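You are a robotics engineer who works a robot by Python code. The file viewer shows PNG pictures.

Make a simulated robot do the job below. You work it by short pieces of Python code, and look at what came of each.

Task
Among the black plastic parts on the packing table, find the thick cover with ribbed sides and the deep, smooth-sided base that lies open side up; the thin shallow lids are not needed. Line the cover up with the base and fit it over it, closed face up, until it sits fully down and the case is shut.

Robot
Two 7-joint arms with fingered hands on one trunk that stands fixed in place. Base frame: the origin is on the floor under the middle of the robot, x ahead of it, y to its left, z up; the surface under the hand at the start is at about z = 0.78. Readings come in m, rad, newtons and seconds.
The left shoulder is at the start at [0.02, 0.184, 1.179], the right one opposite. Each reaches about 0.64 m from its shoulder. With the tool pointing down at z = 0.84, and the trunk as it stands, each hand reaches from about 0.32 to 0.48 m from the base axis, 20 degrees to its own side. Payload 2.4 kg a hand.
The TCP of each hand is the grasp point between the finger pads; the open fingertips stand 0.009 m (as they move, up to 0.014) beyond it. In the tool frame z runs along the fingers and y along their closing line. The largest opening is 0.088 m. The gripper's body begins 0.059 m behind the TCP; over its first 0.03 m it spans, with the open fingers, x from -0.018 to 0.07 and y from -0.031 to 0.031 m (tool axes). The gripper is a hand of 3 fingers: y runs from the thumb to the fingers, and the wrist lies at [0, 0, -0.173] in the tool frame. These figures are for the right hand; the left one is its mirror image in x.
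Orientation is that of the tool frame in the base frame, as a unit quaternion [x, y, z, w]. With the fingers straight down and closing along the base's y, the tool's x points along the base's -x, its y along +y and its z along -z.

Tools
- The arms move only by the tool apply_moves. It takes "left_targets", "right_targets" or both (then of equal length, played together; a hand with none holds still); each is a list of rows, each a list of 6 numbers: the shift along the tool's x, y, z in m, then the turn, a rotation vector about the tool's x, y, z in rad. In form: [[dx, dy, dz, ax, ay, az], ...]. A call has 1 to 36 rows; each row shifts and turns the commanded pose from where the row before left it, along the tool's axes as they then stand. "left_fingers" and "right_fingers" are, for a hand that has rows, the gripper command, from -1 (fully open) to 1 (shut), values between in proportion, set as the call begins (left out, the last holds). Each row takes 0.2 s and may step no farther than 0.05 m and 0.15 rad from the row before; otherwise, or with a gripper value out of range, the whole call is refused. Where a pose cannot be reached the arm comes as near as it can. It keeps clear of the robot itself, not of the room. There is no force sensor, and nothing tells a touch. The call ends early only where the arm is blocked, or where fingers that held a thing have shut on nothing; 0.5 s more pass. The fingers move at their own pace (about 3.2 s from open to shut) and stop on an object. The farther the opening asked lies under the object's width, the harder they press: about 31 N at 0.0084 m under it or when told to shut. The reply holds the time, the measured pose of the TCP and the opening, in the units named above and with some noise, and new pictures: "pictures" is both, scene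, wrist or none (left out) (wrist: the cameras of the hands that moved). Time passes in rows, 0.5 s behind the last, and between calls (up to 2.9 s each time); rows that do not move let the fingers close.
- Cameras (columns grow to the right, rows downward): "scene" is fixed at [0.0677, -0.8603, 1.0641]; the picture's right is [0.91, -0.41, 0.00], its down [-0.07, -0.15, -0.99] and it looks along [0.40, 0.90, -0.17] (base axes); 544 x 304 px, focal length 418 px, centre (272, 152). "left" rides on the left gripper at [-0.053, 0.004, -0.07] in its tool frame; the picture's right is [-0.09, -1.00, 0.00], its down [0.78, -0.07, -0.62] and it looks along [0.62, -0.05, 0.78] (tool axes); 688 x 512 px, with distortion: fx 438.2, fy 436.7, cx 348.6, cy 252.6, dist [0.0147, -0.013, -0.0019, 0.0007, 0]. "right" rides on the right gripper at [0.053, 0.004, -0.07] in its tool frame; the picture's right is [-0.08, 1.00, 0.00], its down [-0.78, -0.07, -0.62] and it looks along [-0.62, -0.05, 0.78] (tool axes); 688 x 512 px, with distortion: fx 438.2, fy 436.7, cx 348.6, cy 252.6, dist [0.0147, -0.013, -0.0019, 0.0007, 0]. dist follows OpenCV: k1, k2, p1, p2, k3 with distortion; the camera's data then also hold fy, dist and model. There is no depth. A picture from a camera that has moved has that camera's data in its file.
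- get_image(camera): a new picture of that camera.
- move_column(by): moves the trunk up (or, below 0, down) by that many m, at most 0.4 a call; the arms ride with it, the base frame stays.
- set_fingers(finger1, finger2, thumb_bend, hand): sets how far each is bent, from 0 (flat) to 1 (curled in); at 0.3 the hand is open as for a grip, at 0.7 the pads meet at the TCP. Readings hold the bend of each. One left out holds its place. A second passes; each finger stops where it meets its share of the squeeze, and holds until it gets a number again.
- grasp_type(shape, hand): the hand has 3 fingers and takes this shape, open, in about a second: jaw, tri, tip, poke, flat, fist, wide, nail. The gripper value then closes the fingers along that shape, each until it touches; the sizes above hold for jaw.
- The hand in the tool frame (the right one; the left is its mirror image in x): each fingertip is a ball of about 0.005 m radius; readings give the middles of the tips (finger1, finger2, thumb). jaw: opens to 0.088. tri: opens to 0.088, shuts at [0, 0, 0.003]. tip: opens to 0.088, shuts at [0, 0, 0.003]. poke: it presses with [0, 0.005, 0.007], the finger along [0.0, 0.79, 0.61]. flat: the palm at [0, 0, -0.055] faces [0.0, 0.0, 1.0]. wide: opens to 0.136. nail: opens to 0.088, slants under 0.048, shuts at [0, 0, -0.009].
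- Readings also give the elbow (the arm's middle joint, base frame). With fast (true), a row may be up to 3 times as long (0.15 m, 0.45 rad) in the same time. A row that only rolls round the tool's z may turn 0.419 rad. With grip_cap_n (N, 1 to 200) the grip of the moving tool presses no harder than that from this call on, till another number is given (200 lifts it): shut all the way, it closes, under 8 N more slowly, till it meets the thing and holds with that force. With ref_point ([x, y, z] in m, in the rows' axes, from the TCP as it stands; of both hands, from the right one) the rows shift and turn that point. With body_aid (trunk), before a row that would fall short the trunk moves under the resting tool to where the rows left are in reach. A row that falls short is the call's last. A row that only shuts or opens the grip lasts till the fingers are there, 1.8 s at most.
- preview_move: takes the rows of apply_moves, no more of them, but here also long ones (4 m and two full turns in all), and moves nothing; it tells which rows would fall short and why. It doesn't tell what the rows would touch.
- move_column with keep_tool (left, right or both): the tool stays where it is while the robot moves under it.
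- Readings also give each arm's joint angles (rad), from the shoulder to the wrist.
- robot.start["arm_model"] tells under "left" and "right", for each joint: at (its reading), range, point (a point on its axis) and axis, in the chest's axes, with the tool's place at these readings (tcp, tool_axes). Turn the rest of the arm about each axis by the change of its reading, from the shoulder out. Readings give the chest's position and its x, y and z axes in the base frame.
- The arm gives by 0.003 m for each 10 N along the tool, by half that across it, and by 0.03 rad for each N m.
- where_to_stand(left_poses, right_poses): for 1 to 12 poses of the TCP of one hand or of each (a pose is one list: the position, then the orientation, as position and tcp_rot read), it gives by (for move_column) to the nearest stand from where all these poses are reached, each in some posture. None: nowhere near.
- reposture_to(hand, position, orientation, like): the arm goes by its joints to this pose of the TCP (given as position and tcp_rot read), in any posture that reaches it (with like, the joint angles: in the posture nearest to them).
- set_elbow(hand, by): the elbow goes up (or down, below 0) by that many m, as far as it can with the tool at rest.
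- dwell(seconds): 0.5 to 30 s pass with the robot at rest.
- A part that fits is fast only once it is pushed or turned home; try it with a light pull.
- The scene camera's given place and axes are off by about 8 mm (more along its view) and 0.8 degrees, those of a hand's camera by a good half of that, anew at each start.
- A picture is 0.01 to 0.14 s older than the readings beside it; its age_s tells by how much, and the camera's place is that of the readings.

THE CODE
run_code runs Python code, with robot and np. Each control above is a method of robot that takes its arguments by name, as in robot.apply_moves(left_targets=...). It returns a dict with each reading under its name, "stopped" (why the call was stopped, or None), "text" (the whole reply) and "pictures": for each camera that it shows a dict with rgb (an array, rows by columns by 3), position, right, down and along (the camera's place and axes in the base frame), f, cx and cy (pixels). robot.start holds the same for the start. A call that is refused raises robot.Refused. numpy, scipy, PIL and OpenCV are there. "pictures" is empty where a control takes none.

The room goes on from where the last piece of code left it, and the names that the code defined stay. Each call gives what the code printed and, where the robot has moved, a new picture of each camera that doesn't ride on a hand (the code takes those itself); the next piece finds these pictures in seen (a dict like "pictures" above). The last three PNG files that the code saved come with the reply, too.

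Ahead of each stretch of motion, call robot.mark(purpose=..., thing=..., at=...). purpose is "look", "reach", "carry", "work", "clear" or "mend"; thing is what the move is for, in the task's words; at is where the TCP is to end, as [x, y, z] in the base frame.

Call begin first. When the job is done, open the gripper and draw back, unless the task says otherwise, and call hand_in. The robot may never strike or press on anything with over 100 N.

Request:
begin()

```text
The code runs in /workdir/runs/start0.
time: 0.0
left_position: [0.2734, -0.0334, 1.0601]
left_tcp_rot: [-0.001, 1.0, 0.001, 0.0]
left_finger_gap: 0.088
left_shape: jaw
left_bend: [0.3, 0.3, 0.3]
left_fingertips: [[-0.0074, 0.0493, 0.0022], [0.0077, 0.0482, 0.0034], [0.0003, -0.0499, 0.0031]]
left_joint angles: [2.051, 0.084, 1.29, 1.728, 2.026, 1.288, -0.061]
left_elbow: [0.2397, 0.1798, 1.2844]
right_position: [0.2163, -0.2424, 1.0467]
right_tcp_rot: [0.0, 1.0, 0.0, 0.001]
right_finger_gap: 0.0878
right_shape: jaw
right_bend: [0.3, 0.3, 0.3]
right_fingertips: [[0.008, 0.0492, 0.0038], [-0.0081, 0.0492, 0.0042], [-0.0003, -0.0495, 0.0033]]
right_joint angles: [2.958, 0.264, -0.204, 2.44, -0.456, -0.508, -1.421]
right_elbow: [0.0861, -0.2538, 1.3992]
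trunk travel left (down, up): [-0.393, 0.437]
chest position: [0.0001, 0.0001, 1.1798]
chest axes: [[1.0, 0.0004, -0.0002], [-0.0004, 1.0, 0.0001], [0.0002, -0.0001, 1.0]]
at 0 s; pictures: scene
```

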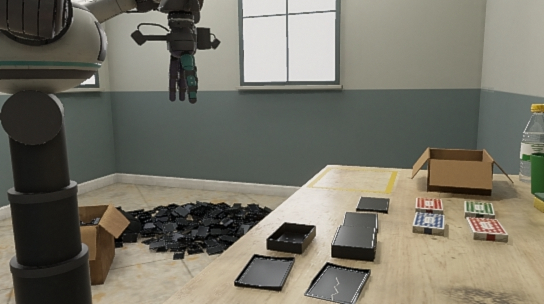

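```python
from PIL import Image
import cv2
print(robot.start.keys())
print(robot.start['arm_model'])
P={}
for c in ['scene','left','right']:
    r=robot.get_image(camera=c)
    p=r['pictures'][c]; P[c]=p
    print(c,{k:v for k,v in p.items() if k!='rgb'})
Image.fromarray(P['scene']['rgb']).crop((200,150,440,304)).resize((1440,924),Image.BICUBIC).save('s.png')
Image.fromarray(P['left']['rgb']).save('l.png')
Image.fromarray(P['right']['rgb']).save('r.png')
```

```text
dict_keys(['stopped', 'text', 'time', 'left_position', 'left_tcp_rot', 'left_finger_gap', 'left_shape', 'left_bend', 'left_fingertips', 'left_joint angles', 'left_elbow', 'right_position', 'right_tcp_rot', 'right_finger_gap', 'right_shape', 'right_bend', 'right_fingertips', 'right_joint angles', 'right_elbow', 'trunk travel left (down, up)', 'chest position', 'chest axes', 'pictures', 'arm_model'])
{'left': {'at': [2.05111, 0.08325, 1.2891, 1.72788, 2.0258, 1.28788, -0.06056], 'range': [[-1.15192, 2.96706], [-0.40143, 2.56563], [-2.56563, 2.56563], [0.03491, 2.51327], [-2.86234, 2.86234], [-2.00713, 2.00713], [-3.00197, 3.00197]], 'point': [[0.0197, 0.1233, 0.0002], [0.0197, 0.1844, 0.0002], [0.0832, 0.1904, 0.0333], [0.2363, 0.1793, 0.1049], [0.2642, 0.1098, 0.0963], [0.273, -0.0342, 0.0544], [0.273, -0.0342, -0.0006]], 'axis': [[0.0, -1.0, 0.0001], [-0.4623, 0.0001, 0.8867], [-0.8837, -0.0832, -0.4607], [0.4236, 0.277, -0.8625], [-0.0586, 0.9585, 0.279], [0.9981, 0.061, 0.0002], [-0.0002, 0.0001, 1.0]], 'slides': [False, False, False, False, False, False, False], 'tcp': [0.273, -0.0342, -0.1187], 'tool_axes': [[-1.0, -0.0004, -0.0002], [-0.0004, 1.0, -0.0001], [0.0002, -0.0001, -1.0]]}, 'right': {'at': [2.95851, 0.26302, -0.20403, 2.4398, -0.45483, -0.50841, -1.42122], 'range': [[-1.15192, 2.96706], [-0.40143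, 2.56563], [-2.56563, 2.56563], [0.03491, 2.51327], [-2.86234, 2.86234], [-2.00713, 2.00713], [-3.00197, 3.00197]], 'point': [[0.0197, -0.1231, 0.0002], [0.0197, -0.1842, 0.0003], [0.0323, -0.2029, 0.0684], [0.0867, -0.2515, 0.2214], [0.1428, -0.2547, 0.1711], [0.2151, -0.2439, 0.04], [0.2151, -0.2439, -0.015]], 'axis': [[0.0, -1.0, 0.0001], [0.9833, 0.0, -0.1818], [0.1755, -0.2599, 0.9495], [0.2456, 0.9456, 0.2135], [0.4814, 0.0722, -0.8735], [0.1491, -0.9888, 0.0005], [0.0001, -0.0005, -1.0]], 'slides': [False, False, False, False, False, False, False], 'tcp': [0.2151, -0.244, -0.1331], 'tool_axes': [[-1.0, -0.0001, -0.0001], [-0.0001, 1.0, -0.0005], [0.0001, -0.0005, -1.0]]}}
scene {'position': array([ 0.0677, -0.8603,  1.0641]), 'right': array([ 0.9123, -0.4096,  0.    ]), 'down': array([-0.0681, -0.1516, -0.9861]), 'along': array([ 0.4039,  0.8996, -0.1662]), 'f': 417.6, 'cx': 272.0, 'cy': 152.0, 'age_s': 0.027}
left {'position': array([ 0.3264, -0.0301,  1.1314]), 'right': array([ 8.580e-02, -9.963e-01, -5.000e-04]), 'down': array([-0.7798, -0.0674,  0.6223]), 'along': array([-0.6201, -0.053 , -0.7828]), 'f': 438.2, 'cx': 348.6, 'cy': 252.6, 'fy': 436.7, 'dist': array([ 0.0147, -0.013 , -0.0019,  0.0007,  0.    ]), 'model': 'radial', 'age_s': 0.043}
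right {'position': array([ 0.1639, -0.238 ,  1.1151]), 'right': array([ 8.470e-02,  9.964e-01, -8.000e-04]), 'down': array([ 0.7813, -0.066 ,  0.6207]), 'along': array([ 0.6184, -0.0532, -0.7841]), 'f': 438.2, 'cx': 348.6, 'cy': 252.6, 'fy': 436.7, 'dist': array([ 0.0147, -0.013 , -0.0019,  0.0007,  0.    ]), 'model': 'radial', 'age_s': 0.042}
at 0 s; pictures: s.png, l.png, r.png
```

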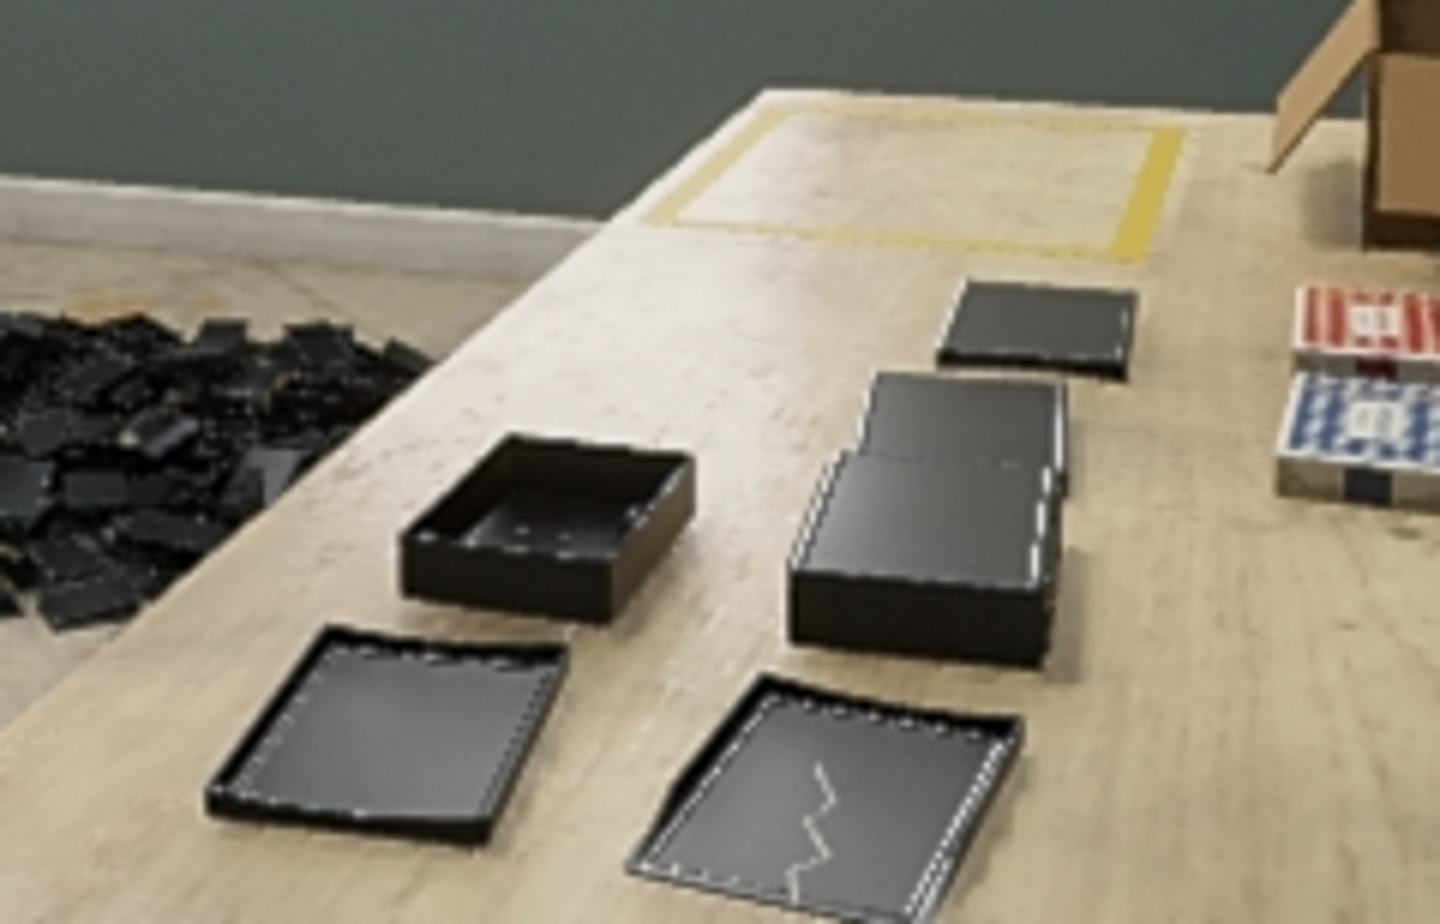

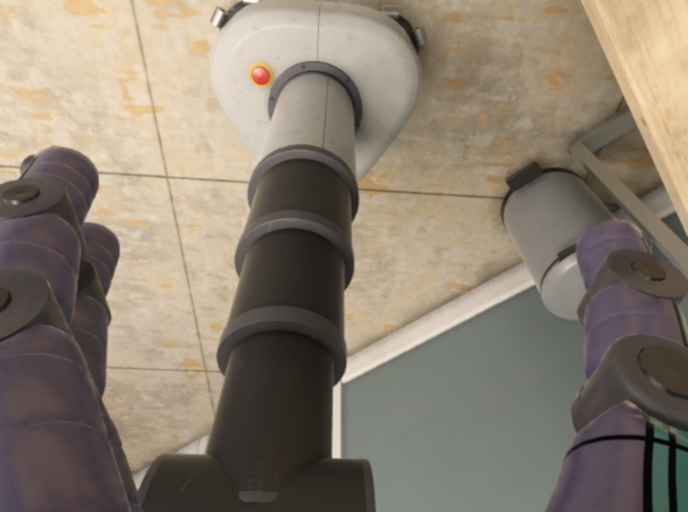

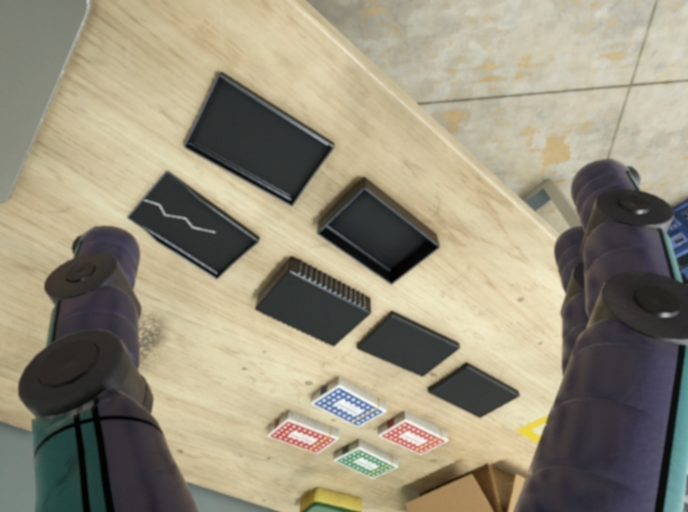

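```python
def crop(p,box,s,name,gamma=0.6):
    im=p['rgb'] if isinstance(p,dict) else p
    x0,y0,x1,y1=box
    c=im[y0:y1,x0:x1].astype(np.float32)/255
    c=cv2.resize(c,None,fx=s,fy=s,interpolation=cv2.INTER_CUBIC).clip(0,1)**gamma
    Image.fromarray((c*255).astype(np.uint8)).save(name)
def avg(cam,n=8):
    ps=[robot.get_image(camera=cam)['pictures'][cam] for i in range(n)]
    p=dict(ps[-1]); p['rgb']=np.mean([q['rgb'].astype(np.float32) for q in ps],0)
    for k in ['position','right','down','along']: p[k]=np.mean([q[k] for q in ps],0)
    return p
R0=avg('right',4); S0=avg('scene',4)
crop(R0,(240,165,450,355),6,'r.png')
crop(S0,(255,200,395,270),10,'s.png')
```

```text
at 0 s; pictures: r.png, s.png
```

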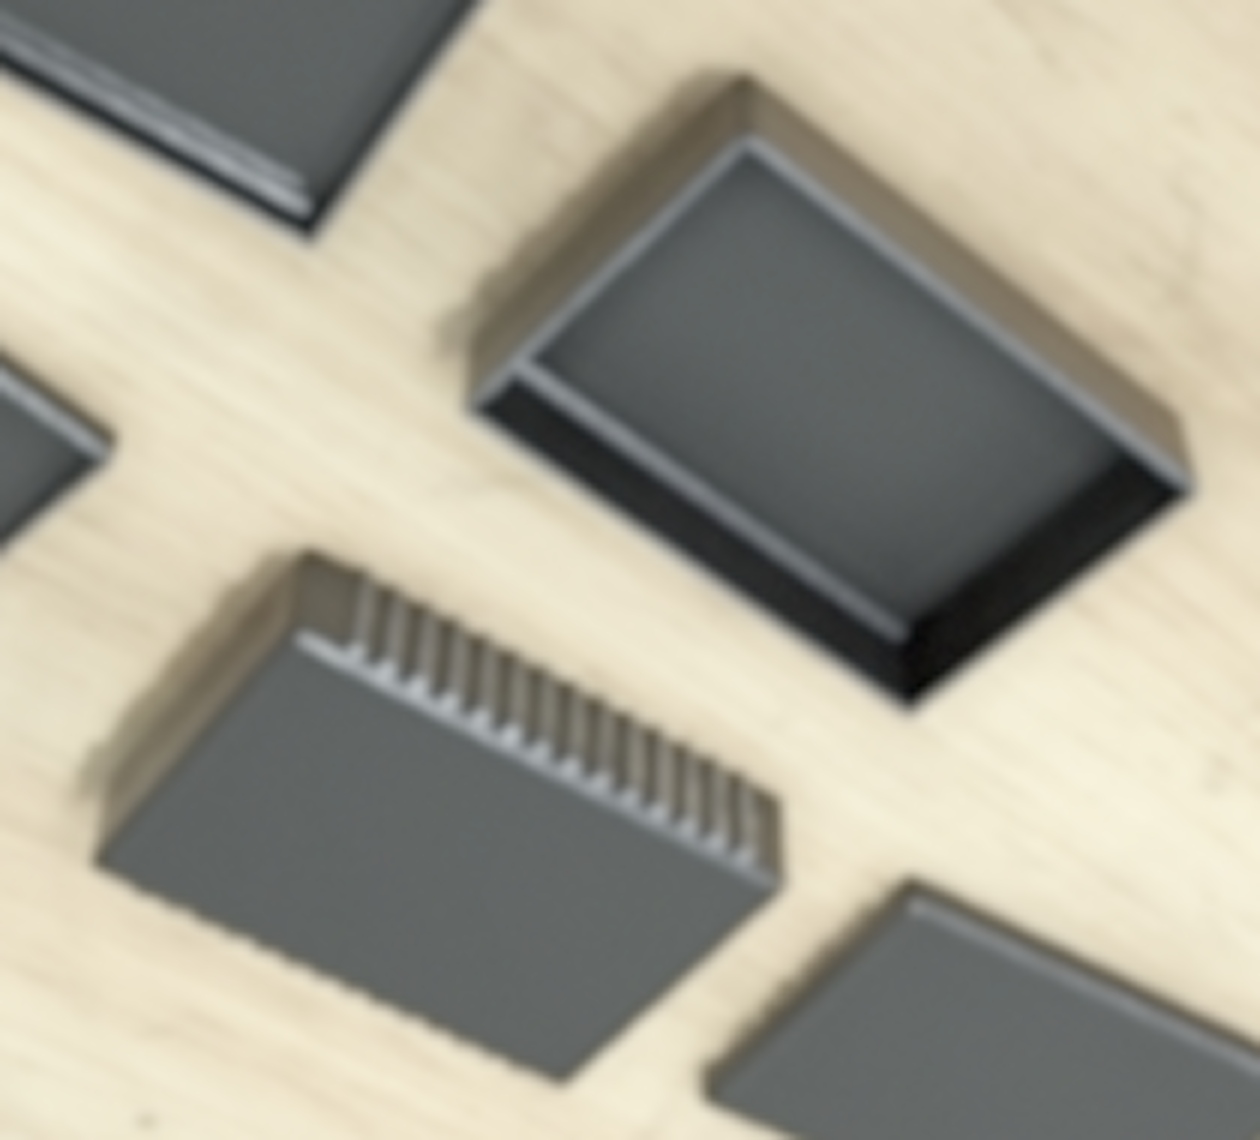

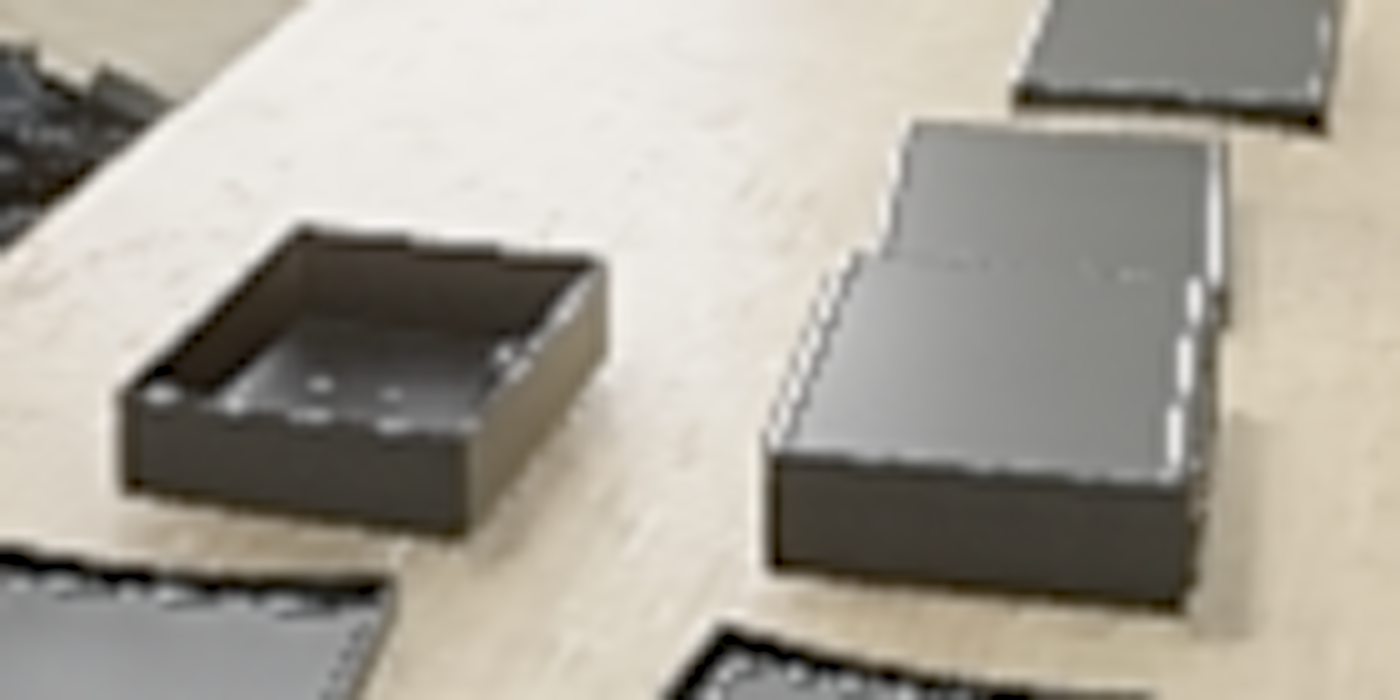

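```python
from scipy.spatial.transform import Rotation as Rot
from scipy.optimize import least_squares
np.set_printoptions(precision=4,suppress=True,linewidth=150)
def camK(p): return np.array([[p['f'],0,p['cx']],[0,p.get('fy',p['f']),p['cy']],[0,0,1.]])
def camR(p):
    M=np.array([p['right'],p['down'],p['along']]).T
    u,s,vt=np.linalg.svd(M); return u@vt
def ray(p,uv):
    n=cv2.undistortPoints(np.array([[uv]],float),camK(p),np.array(p.get('dist',np.zeros(5))))[0,0]
    d=camR(p)@np.array([n[0],n[1],1]); return d/np.linalg.norm(d)
def onz(p,uv,z):
    d=ray(p,uv); return p['position']+d*(z-p['position'][2])/d[2]
def proj(p,X):
    Xc=(np.atleast_2d(X)-p['position'])@camR(p)
    return cv2.projectPoints(Xc,np.zeros(3),np.zeros(3),camK(p),np.array(p.get('dist',np.zeros(5))))[0][:,0]
def tri(obs):
    A=np.zeros((3,3));b=np.zeros(3)
    for p,uv in obs:
        d=ray(p,uv);M=np.eye(3)-np.outer(d,d);A+=M;b+=M@p['position']
    X=np.linalg.solve(A,b)
    return X,[np.linalg.norm(np.cross(X-p['position'],ray(p,uv))).round(4) for p,uv in obs]
def uc(box,s,XY): return np.array(box[:2])+(np.array(XY,float)+.5)/s-.5
rb=lambda *a: uc((240,165),6,a); sb=lambda *a: uc((255,200),10,a)+0.5
base_r=[rb(747,135),rb(467,405),rb(910,712),rb(1195,487)]
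base_s=[sb(118,392),sb(472,432),sb(606,260),sb(300,226)]
cov_r=[rb(297,632),rb(95,862),rb(565,1084),rb(787,882)]
cov_s=[sb(768,448),sb(1185,480),sb(1212,275),sb(850,252)]
for n,a,b in [('base',base_r,base_s),('cov',cov_r,cov_s)]:
    X=[]
    for u,v in zip(a,b):
        x,e=tri([(R0,u),(S0,v)]);X.append(x);print(n,x,e)
    X=np.array(X);print(np.linalg.norm(X-np.roll(X,-1,0),axis=1),X.mean(0))
print(tri([(R0,rb(745,72)),(S0,sb(120,492))]),tri([(R0,rb(305,548)),(S0,sb(768,570))]))
for z in [.79,.8,.81]:
  for n,a in [('base',base_r),('cov',cov_r)]:
    X=np.array([onz(R0,u,z) for u in a]);d=np.roll(X,-1,0)-X
    print(z,n,X.mean(0),np.linalg.norm(d,axis=1),np.degrees(np.arctan2(d[:,1],d[:,0])))
```

```text
base [ 0.34   -0.2403  0.8013] [np.float64(0.0038), np.float64(0.0038)]
base [ 0.3829 -0.284   0.8023] [np.float64(0.002), np.float64(0.002)]
base [ 0.4458 -0.2211  0.8035] [np.float64(0.0035), np.float64(0.0035)]
base [ 0.4047 -0.1777  0.8022] [np.float64(0.0039), np.float64(0.0039)]
[0.0613 0.089  0.0598 0.0901] [ 0.3934 -0.2308  0.8023]
cov [ 0.4208 -0.3151  0.8053] [np.float64(0.0026), np.float64(0.0026)]
cov [ 0.4694 -0.3574  0.8064] [np.float64(0.0009), np.float64(0.0009)]
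cov [ 0.5309 -0.2854  0.8075] [np.float64(0.001), np.float64(0.001)]
cov [ 0.4832 -0.2429  0.8056] [np.float64(0.0019), np.float64(0.0019)]
[0.0644 0.0948 0.0639 0.0955] [ 0.476  -0.3002  0.8062]
(array([ 0.3404, -0.2401,  0.7831]), [np.float64(0.0037), np.float64(0.0037)]) (array([ 0.4207, -0.3161,  0.7847]), [np.float64(0.0025), np.float64(0.0025)])
0.79 base [ 0.4068 -0.2309  0.79  ] [0.0627 0.0952 0.063  0.0947] [ -46.3737   43.5284  134.0269 -136.2546]
0.79 cov [ 0.4948 -0.304   0.79  ] [0.0667 0.1009 0.0682 0.1003] [ -41.6678   48.7426  138.8375 -130.3908]
0.8 base [ 0.3993 -0.2312  0.8   ] [0.0607 0.0923 0.0611 0.0918] [ -46.3737   43.5284  134.0269 -136.2546]
0.8 cov [ 0.4846 -0.3019  0.8   ] [0.0646 0.0978 0.0661 0.0972] [ -41.6678   48.7426  138.8375 -130.3908]
0.81 base [ 0.3919 -0.2314  0.81  ] [0.0588 0.0893 0.0591 0.0889] [ -46.3737   43.5284  134.0269 -136.2546]
0.81 cov [ 0.4744 -0.2999  0.81  ] [0.0626 0.0947 0.064  0.0941] [ -41.6678   48.7426  138.8375 -130.3908]
at 0 s; pictures: none, as the robot has not moved
```

```python
AM=robot.start['arm_model']
def fk(q,hand='right',chest=np.array([0,0,1.1798])):
    m=AM[hand];R=np.eye(3);t=np.zeros(3);pts=[]
    for i in range(7):
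        a=np.array(m['axis'][i]);a/=np.linalg.norm(a);p=np.array(m['point'][i])
        pts.append(R@p+t+chest)
        Ri=Rot.from_rotvec(a*(q[i]-m['at'][i])).as_matrix()
        t=t+R@(p-Ri@p);R=R@Ri
    return R@np.array(m['tcp'])+t+chest,R@np.array(m['tool_axes']).T,np.array(pts)
q=np.array(AM['right']['at'])
for e in [0.035,.1,.2,.3,.4,.5,.6,.7,.8,.9,1.0,1.2]:
    q[3]=e;_,_,pts=fk(q);print(e,np.linalg.norm(pts[5]-pts[1]))
def toolR(head,tilt,flip=False):
    # head: heading of the long axis (deg); tilt: fingers lean toward +head
    h=np.radians(head);t=np.radians(tilt)
    L=np.array([np.cos(h),np.sin(h),0]);y=np.array([-np.sin(h),np.cos(h),0])
    z=np.sin(t)*L+np.cos(t)*np.array([0,0,-1.])
    if flip:y=-y
    return np.array([np.cross(y,z),y,z]).T
for tilt in [0,10,20,25,30,35,40]:
  for flip in [False,True]:
    Rg=toolR(49,tilt,flip);Rb=toolR(43.7,tilt,flip)
    w=np.array([.481,-.301,.796])-.173*Rg[:,2]
    qg=Rot.from_matrix(Rg).as_quat().tolist();qb=Rot.from_matrix(Rb).as_quat().tolist()
    r=robot.where_to_stand(right_poses=[[.481,-.301,.796]+qg,[.481,-.301,.84]+qg,[.397,-.231,.84]+qb,[.397,-.231,.796]+qb])
    print(tilt,flip,w,np.hypot(w[0]-.0197,w[1]+.1842),r['text'])
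```

```text
0.035 0.46086373589582924
0.1 0.46206509686960334
0.2 0.46296162682366343
0.3 0.4627027948860873
0.4 0.46128925103116597
0.5 0.458724545046288
0.6 0.45501511812344037
0.7 0.45017028762997024
0.8 0.4442022251463486
0.9 0.4371259279039292
1.0 0.4289591838083272
1.2 0.4094392073690201
0 False [ 0.481 -0.301  0.969] 0.4758570478620654 by: None
0 True [ 0.481 -0.301  0.969] 0.4758570478620654 by: None
10 False [ 0.4613 -0.3237  0.9664] 0.46309324842288735 by: None
10 True [ 0.4613 -0.3237  0.9664] 0.46309324842288735 by: None
20 False [ 0.4422 -0.3457  0.9586] 0.452281370531471 by: None
20 True [ 0.4422 -0.3457  0.9586] 0.452281370531471 by: None
25 False [ 0.433  -0.3562  0.9528] 0.44768453702622635 by: None
25 True [ 0.433  -0.3562  0.9528] 0.44768453702622635 by: None
30 False [ 0.4243 -0.3663  0.9458] 0.44363883786152997 by: None
30 True [ 0.4243 -0.3663  0.9458] 0.44363883786152997 by: None
35 False [ 0.4159 -0.3759  0.9377] 0.4401353672075458 by: None
35 True [ 0.4159 -0.3759  0.9377] 0.4401353672075458 by: None
40 False [ 0.408  -0.3849  0.9285] 0.43715253486303074 by: -0.2
40 True [ 0.408  -0.3849  0.9285] 0.43715253486303074 by: -0.2
at 0 s; pictures: scene
```

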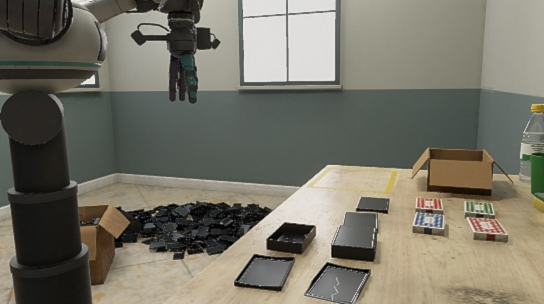

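```python
def toolB(head,tilt): return toolR(head-90,tilt)   # y along the long axis
for tilt in [15,18,20,25]:
    Rg=toolB(49,tilt);Rb=toolB(43.7,tilt)
    qg=Rot.from_matrix(Rg).as_quat().tolist();qb=Rot.from_matrix(Rb).as_quat().tolist()
    r=robot.where_to_stand(right_poses=[[.483,-.301,.796]+qg,[.483,-.301,.84]+qg,[.397,-.231,.84]+qb,[.397,-.231,.796]+qb])
    print(tilt,r['text'])
for i in range(4):
    r=robot.get_image(camera='right');print(r.keys() if i==0 else '',r.get('time'),r.get('right_position'),r.get('right_tcp_rot'),r['pictures']['right']['position'],r['pictures']['right']['along'])
# neighbours
for n,pts in [('lid next',[(391,312),(358,346),(421,376),(459,346)]),('lid open',[(219,73),(185,145),(292,204),(334,146)]),('cracked',[(168,172),(128,217),(217,277),(259,239)]),('edge',[(305,0),(420,104),(555,237)])]:
    print(n,np.array([onz(R0,u,.787) for u in pts]))
crop(S0,(120,0,240,115),8,'s.png',0.8)
```

```text
15 by: -0.2
18 by: -0.2
20 by: -0.2
25 by: -0.2
dict_keys(['stopped', 'text', 'taken', 'pictures']) None None None [ 0.1639 -0.238   1.1151] [ 0.6184 -0.0532 -0.7841]
 None None None [ 0.1639 -0.238   1.1151] [ 0.6184 -0.0532 -0.7841]
 None None None [ 0.1639 -0.238   1.1151] [ 0.6184 -0.0532 -0.7841]
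 None None None [ 0.1639 -0.238   1.1151] [ 0.6184 -0.0532 -0.7841]
lid next [[ 0.5076 -0.222   0.787 ]
 [ 0.5606 -0.2612  0.787 ]
 [ 0.6237 -0.1881  0.787 ]
 [ 0.5702 -0.1456  0.787 ]]
lid open [[ 0.2505 -0.3391  0.787 ]
 [ 0.3024 -0.3811  0.787 ]
 [ 0.3642 -0.3051  0.787 ]
 [ 0.3131 -0.2627  0.787 ]]
cracked [[ 0.3247 -0.4028  0.787 ]
 [ 0.3656 -0.4538  0.787 ]
 [ 0.4428 -0.3939  0.787 ]
 [ 0.3995 -0.3421  0.787 ]]
edge [[ 0.2102 -0.2708  0.787 ]
 [ 0.2851 -0.1948  0.787 ]
 [ 0.4205 -0.0684  0.787 ]]
at 0 s; pictures: scene, s.png
```

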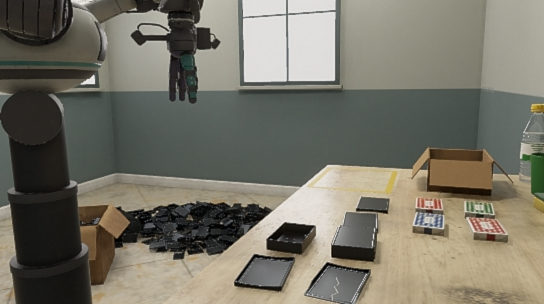

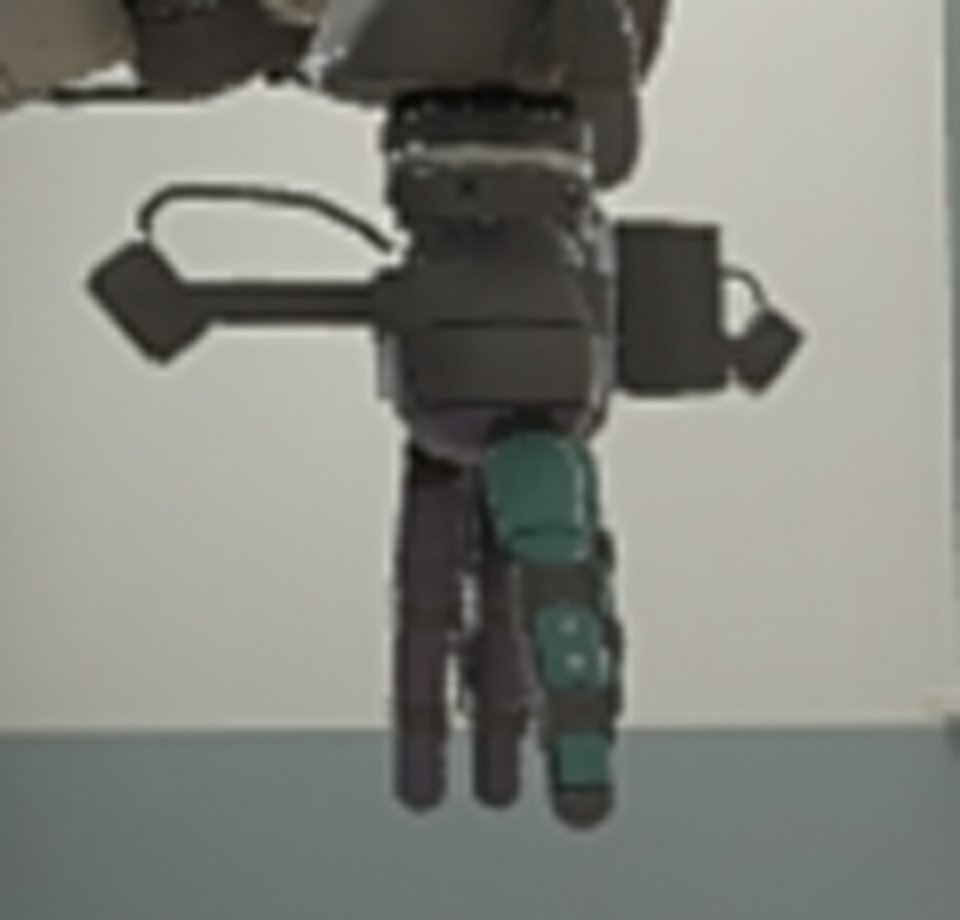

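```python
from scipy.spatial.transform import Slerp
TILT=18
views=[]
state={}
def upd(r):
    state['r']=r;state['p']=np.array(r['right_position']);state['R']=Rot.from_quat(r['right_tcp_rot']).as_matrix()
    print('t',r['time'],'stopped',r['stopped'],'p',state['p'],'gap',r['right_finger_gap'],'q',np.array(r['right_joint angles']),'chest',r['chest position'])
    return r
def rows_from(p0,R0_,poses):
    rows=[]
    for p,R in poses:
        rows.append(list(R0_.T@(p-p0))+list(Rot.from_matrix(R0_.T@R).as_rotvec()));p0,R0_=p,R
    return [[float(v) for v in r] for r in rows]
def path(p0,Ra,p1,Rb,n,via=None,ease=True):
    sl=Slerp([0,1],Rot.from_matrix([Ra,Rb]));out=[]
    pts=[np.array(p0)]+[np.array(v) for v in (via or [])]+[np.array(p1)]
    for i in range(1,n+1):
        t=i/n;s=0.5*t+0.5*(3*t*t-2*t**3) if ease else t
        q=list(pts)
        while len(q)>1:q=[(1-s)*a+s*b for a,b in zip(q[:-1],q[1:])]
        out.append((q[0],sl(min(s,1)).as_matrix()))
    return out
def snap(name):
    p=avg('right',4);p['tp']=state['p'].copy();p['tR']=state['R'].copy();p['name']=name;views.append(p);return p
upd(robot.start);R0['tp']=state['p'].copy();R0['tR']=state['R'].copy();R0['name']='start';views.append(R0)
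CP=R0['tR'].T@(R0['position']-R0['tp']);CR=R0['tR'].T@camR(R0);print(CP,CR)
def simcam(p,R):
    M=R@CR;d=dict(R0);d.update(position=p+R@CP,right=M[:,0],down=M[:,1],along=M[:,2]);return d
def box(x,y,yaw,L,W,z):
    c,s=np.cos(np.radians(yaw)),np.sin(np.radians(yaw))
    return np.array([[x+c*a*L/2-s*b*W/2,y+s*a*L/2+c*b*W/2,z] for a,b in [(-1,1),(-1,-1),(1,-1),(1,1)]])
W1=np.array([.385,-.235,.865])
c=simcam(W1,toolB(49,TILT));print(proj(c,box(.397,-.231,43.7,.091,.06,.782)),proj(c,box(.479,-.301,49,.096,.065,.805)))
robot.mark(purpose='reach',thing='thick cover with ribbed sides',at=[.479,-.301,.797])
r=upd(robot.move_column(by=-0.17))
v=snap('low');crop(v,(0,0,688,512),1,'r0.png',1)
rows=rows_from(state['p'],state['R'],path(state['p'],state['R'],W1,toolB(49,TILT),8))
more=rows_from(W1,toolB(49,TILT),[(np.array([.479,-.301,.83]),toolB(49,TILT)),(np.array([.479,-.301,.795]),toolB(49,TILT))])
print(robot.preview_move(right_targets=rows+more)['text'])
```

```text
t 0.0 stopped None p [ 0.2163 -0.2424  1.0467] gap 0.0878 q [ 2.958  0.264 -0.204  2.44  -0.456 -0.508 -1.421] chest [0.0001, 0.0001, 1.1798]
[ 0.0523  0.0044 -0.0685] [[-0.0847 -0.7825 -0.6168]
 [ 0.9964 -0.066  -0.0532]
 [ 0.0009 -0.6191  0.7853]]
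[[206.9998 -77.443 ]
 [249.2025 116.6127]
 [495.6763 114.5886]
 [563.7785 -76.6359]] [[277.2964 244.5473]
 [302.5926 310.8308]
 [477.7899 300.4888]
 [503.2256 229.1813]]
t 2.4 stopped None p [ 0.215  -0.2451  0.876 ] gap 0.0878 q [ 2.964  0.264 -0.204  2.438 -0.452 -0.515 -1.424] chest [0.0005, 0.0006, 1.0083]
every row is in reach
right fingertips at the last pose, as now bent (base frame): [[0.506, -0.259, 0.788], [0.518, -0.269, 0.793], [0.447, -0.338, 0.792]]
at 2 s; pictures: scene, r0.png
```

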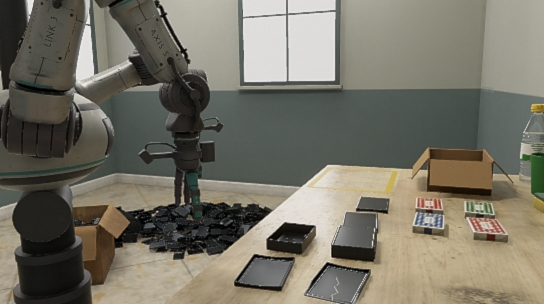

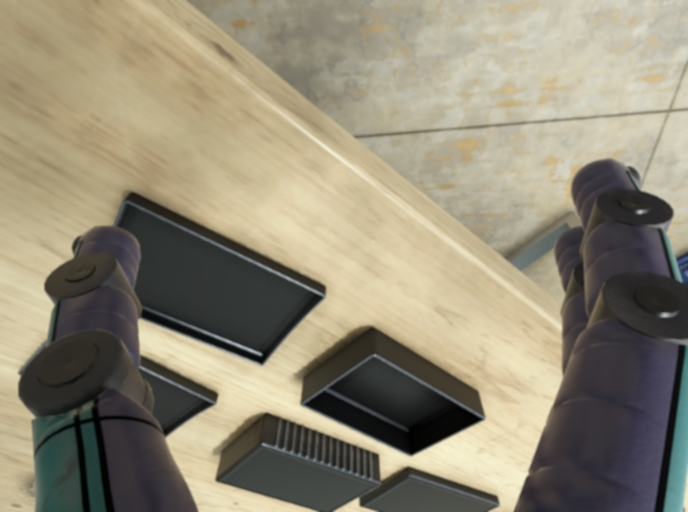

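```python
W1=np.array([.364,-.232,.858]);RW1=toolB(55,9)
c=simcam(W1,RW1);print(proj(c,box(.397,-.231,43.7,.091,.06,.782)),proj(c,box(.479,-.301,49,.096,.065,.805)))
r=upd(robot.grasp_type(shape='wide',hand='right'));print(r['right_fingertips'],r['right_bend'])
v=snap('low2')
def go(p,R,n,via=None,frm=None,**kw):
    p0,Ra=frm if frm is not None else (state['p'],state['R'])
    rows=rows_from(p0,Ra,path(p0,Ra,np.array(p),R,n,via))
    r=upd(robot.apply_moves(right_targets=rows,**kw));state['cmd']=(np.array(p),R)
    print('err mm',(state['p']-p)*1000,'deg',np.degrees(Rot.from_matrix(state['R']@R.T).as_rotvec()),'tips',r['right_fingertips'])
    return r
r=go(W1,RW1,7,right_fingers=-0.75)
v=snap('w1');crop(v,(0,0,688,512),2,'r0.png',.7)
```

```text
[[278.5315  37.4787]
 [279.1816 194.1893]
 [500.246  211.5126]
 [570.4903  69.4894]] [[287.3362 313.9587]
 [296.9562 381.3855]
 [469.4976 381.1693]
 [501.8238 314.3661]]
t 3.3 stopped None p [ 0.2151 -0.2451  0.8755] gap 0.1348 q [ 2.957  0.264 -0.204  2.44  -0.456 -0.508 -1.422] chest [0.0001, -0.0012, 1.0094]
[[0.0078, 0.0709, -0.0121], [-0.0079, 0.0714, -0.0113], [0.0004, -0.0727, -0.0137]] [0.0, 0.0, 0.0]
t 5.1 stopped None p [ 0.365  -0.2302  0.8578] gap 0.1246 q [ 2.496  0.049 -0.08   1.815 -0.138 -0.548 -0.946] chest [0.0001, -0.0013, 1.0094]
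err mm [ 1.   1.8 -0.2] deg [-0.1739  0.0363  0.1899] tips [[0.0079, 0.0628, -0.005], [-0.0078, 0.064, -0.0054], [0.0003, -0.0663, -0.0093]]
at 5 s; pictures: scene, r0.png
```

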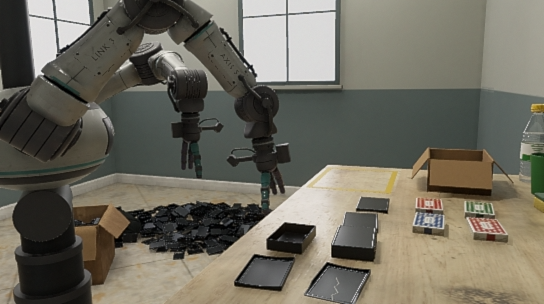

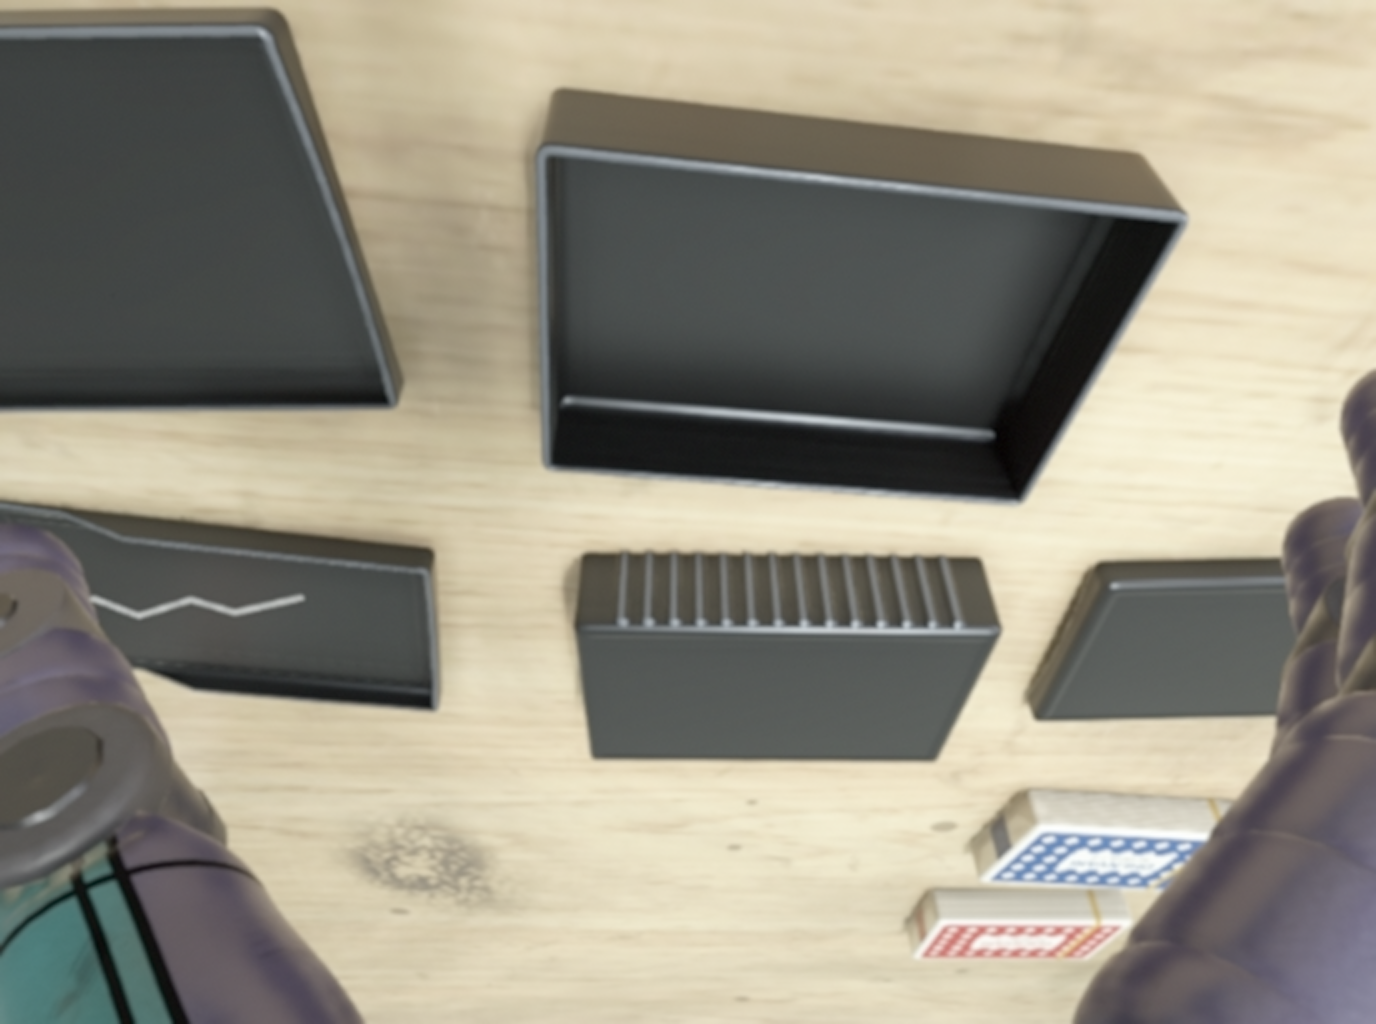

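```python
from scipy.ndimage import map_coordinates, gaussian_filter1d
from scipy.spatial import ConvexHull
def rbox(L,W,H,r=0.0015,rt=0.0):
    pts=[]
    lv=[(0,0),(H,0)] if rt==0 else [(0,0),(H-rt,0),(H-rt*.293,rt*.293),(H,rt)]
    for z,ins in lv:
        for sx,sy,a0 in [(1,1,0),(-1,1,90),(-1,-1,180),(1,-1,270)]:
            for a in np.radians(a0+np.array([0,30,60,90])):
                pts.append([sx*(L/2-r)+(r-ins)*np.cos(a),sy*(W/2-r)+(r-ins)*np.sin(a),z])
    return np.array(pts)
def place(pts,x,y,z,yaw): return pts@Rot.from_euler('z',yaw,degrees=True).as_matrix().T+[x,y,z]
def adj(p,*ds):
    M=camR(p);pos=p['position'].copy()
    for d in ds:
        pos=pos+M@d[:3];M=M@Rot.from_rotvec(d[3:]).as_matrix()
    q=dict(p);q.update(position=pos,right=M[:,0],down=M[:,1],along=M[:,2]);return q
def pin(p,X):
    Xc=(X-p['position'])@camR(p);return Xc[:,:2]/Xc[:,2:]*p['f']
def pin2pix(p,n):
    X=np.c_[n/p['f'],np.ones(len(n))]
    return cv2.projectPoints(X,np.zeros(3),np.zeros(3),camK(p),np.array(p.get('dist',np.zeros(5))))[0][:,0]
def gray(p): return p['rgb'].astype(np.float32)@np.array([.5,.4,.1],np.float32)
def edges(p,X,rng=5,step=3,minout=130,mincon=45):
    n=pin(p,X);h=ConvexHull(n);V=n[h.vertices];G=gray(p);out=[]
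    ts=np.arange(-rng-3,rng+3.01,.25)
    for a,b in zip(V,np.roll(V,-1,0)):
        l=np.linalg.norm(b-a)
        if l<6:continue
        t=(b-a)/l;nn=np.array([t[1],-t[0]])
        for s in np.arange(2.5,l-2.4,step):
            c=a+t*s;uv=pin2pix(p,c+ts[:,None]*nn)
            if uv.min()<1 or uv[:,0].max()>G.shape[1]-2 or uv[:,1].max()>G.shape[0]-2:continue
            g=map_coordinates(G,uv[:,::-1].T,order=1);d=gaussian_filter1d(g,3,order=1)
            k=12+np.argmax(d[12:-12])
            if k in(12,len(ts)-13) or g[k+10]<minout or g[k+10]-g[k-10]<mincon:continue
            o=0.5*(d[k-1]-d[k+1])/(d[k-1]-2*d[k]+d[k+1])
            out.append(c+(ts[k]+o*.25)*nn)
    return np.array(out).reshape(-1,2)
def sdist(p,X,E):
    h=ConvexHull(pin(p,X));return (E@h.equations[:,:2].T+h.equations[:,2]).max(1)
def overlay(p,Xs,name,s=2,box=None,Es=(),gamma=.7):
    im=p['rgb'];box=box or (0,0,im.shape[1],im.shape[0])
    c=im[box[1]:box[3],box[0]:box[2]].astype(np.float32)/255
    c=(cv2.resize(c,None,fx=s,fy=s,interpolation=cv2.INTER_CUBIC).clip(0,1)**gamma*255).astype(np.uint8).copy()
    f=lambda uv:(((uv-box[:2]+.5)*s-.5)*16).astype(np.int32)
    for i,X in enumerate(Xs):
        col=[(255,0,0),(0,200,0),(0,0,255)][i%3]
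        for ring in (X[:16],X[-16:]):
            ring=np.vstack([np.linspace(a,b,6) for a,b in zip(ring,np.roll(ring,-1,0))])
            cv2.polylines(c,[f(proj(p,ring))],True,col,1,cv2.LINE_AA,4)
    for E in Es:
        if len(E):
            for u in f(pin2pix(p,E)):cv2.circle(c,tuple(int(a) for a in u),20,(255,0,255),-1,cv2.LINE_AA,4)
    Image.fromarray(c).save(name)
S0['name']='scene'
par=dict(he=np.zeros(6),sc=np.zeros(6),tz=np.array([.782]),base=np.array([.397,-.231,43.7,.091,.06,.02]),cov=np.array([.479,-.301,49,.096,.065,.022]),bias=np.zeros(2),f=np.zeros(1))
def camof(P,v):
    if v['name'].startswith('scene'):return adj(v,P['sc'])
    return adj(v,P.get('v_'+v['name'],np.zeros(6)),P['he'])
def obj(P,o):
    a=P[o];return place(rbox(*a[3:],rt=.001 if o=='cov' else 0),a[0],a[1],P['tz'][0],a[2])
def pack(P,keys):return np.concatenate([P[k] for k in keys])
def unpack(x,P,keys):
    Q=dict(P);i=0
    for k in keys:Q[k]=x[i:i+len(P[k])];i+=len(P[k])
    return Q
def BA(P,obs,rngs=(8,4,2.5)):
    for v,o in obs:
        if not v['name'].startswith('scene'):P.setdefault('v_'+v['name'],np.zeros(6))
    keys=list(P.keys())
    for rng in rngs:
        Es=[edges(camof(P,v),obj(P,o),rng,step=2 if v['name'].startswith('scene') else 4) for v,o in obs]
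        def res(x):
            Q=unpack(x,P,keys);r=[]
            for (v,o),E in zip(obs,Es):
                if len(E):
                    d=(sdist(camof(Q,v),obj(Q,o),E)-Q['bias'][int(v['name'].startswith('scene'))])/.4
                    r.append(np.sign(d)*np.sqrt(2*np.log1p(d*d/2))*.5 if rng<5 else np.sign(d)*np.sqrt(2*(np.sqrt(1+d*d)-1))*.5)
            r+=[Q['he']/np.r_[[.003]*3,[.006]*3],Q['sc']/np.r_[.006,.006,.01,[.01]*3],Q['bias']/.3,Q['f'],(Q['tz']-.78)/.004]
            r+=[Q[k]/np.r_[[.0005]*3,[.0015]*3] for k in keys if k.startswith('v_')]
            return np.concatenate(r)
        s=least_squares(res,pack(P,keys),x_scale='jac',max_nfev=40);P=unpack(s.x,P,keys)
    sd=unpack(np.sqrt(np.diag(np.linalg.inv(s.jac.T@s.jac))),P,keys)
    for k in keys:print(k,P[k],'+-',sd[k])
    for (v,o),E in zip(obs,Es):
        d=sdist(camof(P,v),obj(P,o),E);print(v['name'],o,len(E),np.median(np.abs(d)).round(2),end='; ')
    return P,Es
V={v['name']:v for v in views}
obs=[(v,o) for v in [S0,V['start'],V['low'],V['low2'],V['w1']] for o in ['base','cov']]
par,Es=BA(par,obs,(12,6,4,2.5))
overlay(camof(par,V['w1']),[obj(par,'base'),obj(par,'cov')],'a.png',3,(240,20,620,400),Es[-2:])
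overlay(camof(par,S0),[obj(par,'base'),obj(par,'cov')],'b.png',9,(255,200,395,270),Es[:2])
```

```text
he [ 0.0018  0.0012  0.0016 -0.0064 -0.0024 -0.0021] +- [0.0016 0.0019 0.0021 0.0017 0.0033 0.0038]
sc [0.0044 0.0029 0.0025 0.0031 0.0106 0.0007] +- [0.0043 0.004  0.0047 0.0051 0.006  0.006 ]
tz [0.7813] +- [0.0024]
base [ 0.4017 -0.2335 43.7813  0.099   0.0625  0.0191] +- [0.0016 0.0017 0.2885 0.0006 0.0004 0.0002]
cov [ 0.487  -0.3029 48.7433  0.0993  0.0678  0.0222] +- [0.0016 0.0017 0.3174 0.0006 0.0005 0.0003]
bias [-0.1457 -0.2861] +- [0.1609 0.1728]
f [-0.] +- [1.]
v_start [-0.0005 -0.0001 -0.0002  0.0008 -0.0012  0.0005] +- [0.0004 0.0005 0.0005 0.0013 0.0011 0.0013]
v_low [ 0.0003 -0.0002  0.0003 -0.0002 -0.0001 -0.0001] +- [0.0004 0.0004 0.0004 0.0011 0.0012 0.0011]
v_low2 [ 0.0002 -0.0002  0.0003 -0.0003 -0.0001 -0.0001] +- [0.0004 0.0004 0.0004 0.0011 0.0012 0.0011]
v_w1 [ 0.      0.0005 -0.0004 -0.0007  0.0013 -0.0004] +- [0.0005 0.0004 0.0004 0.0012 0.0014 0.0011]
scene base 36 0.5; scene cov 35 0.32; start base 78 0.38; start cov 61 0.19; low base 108 0.15; low cov 67 0.17; low2 base 106 0.16; low2 cov 66 0.18; w1 base 180 0.22; w1 cov 132 0.15;
at 5 s; pictures: a.png, b.png
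```

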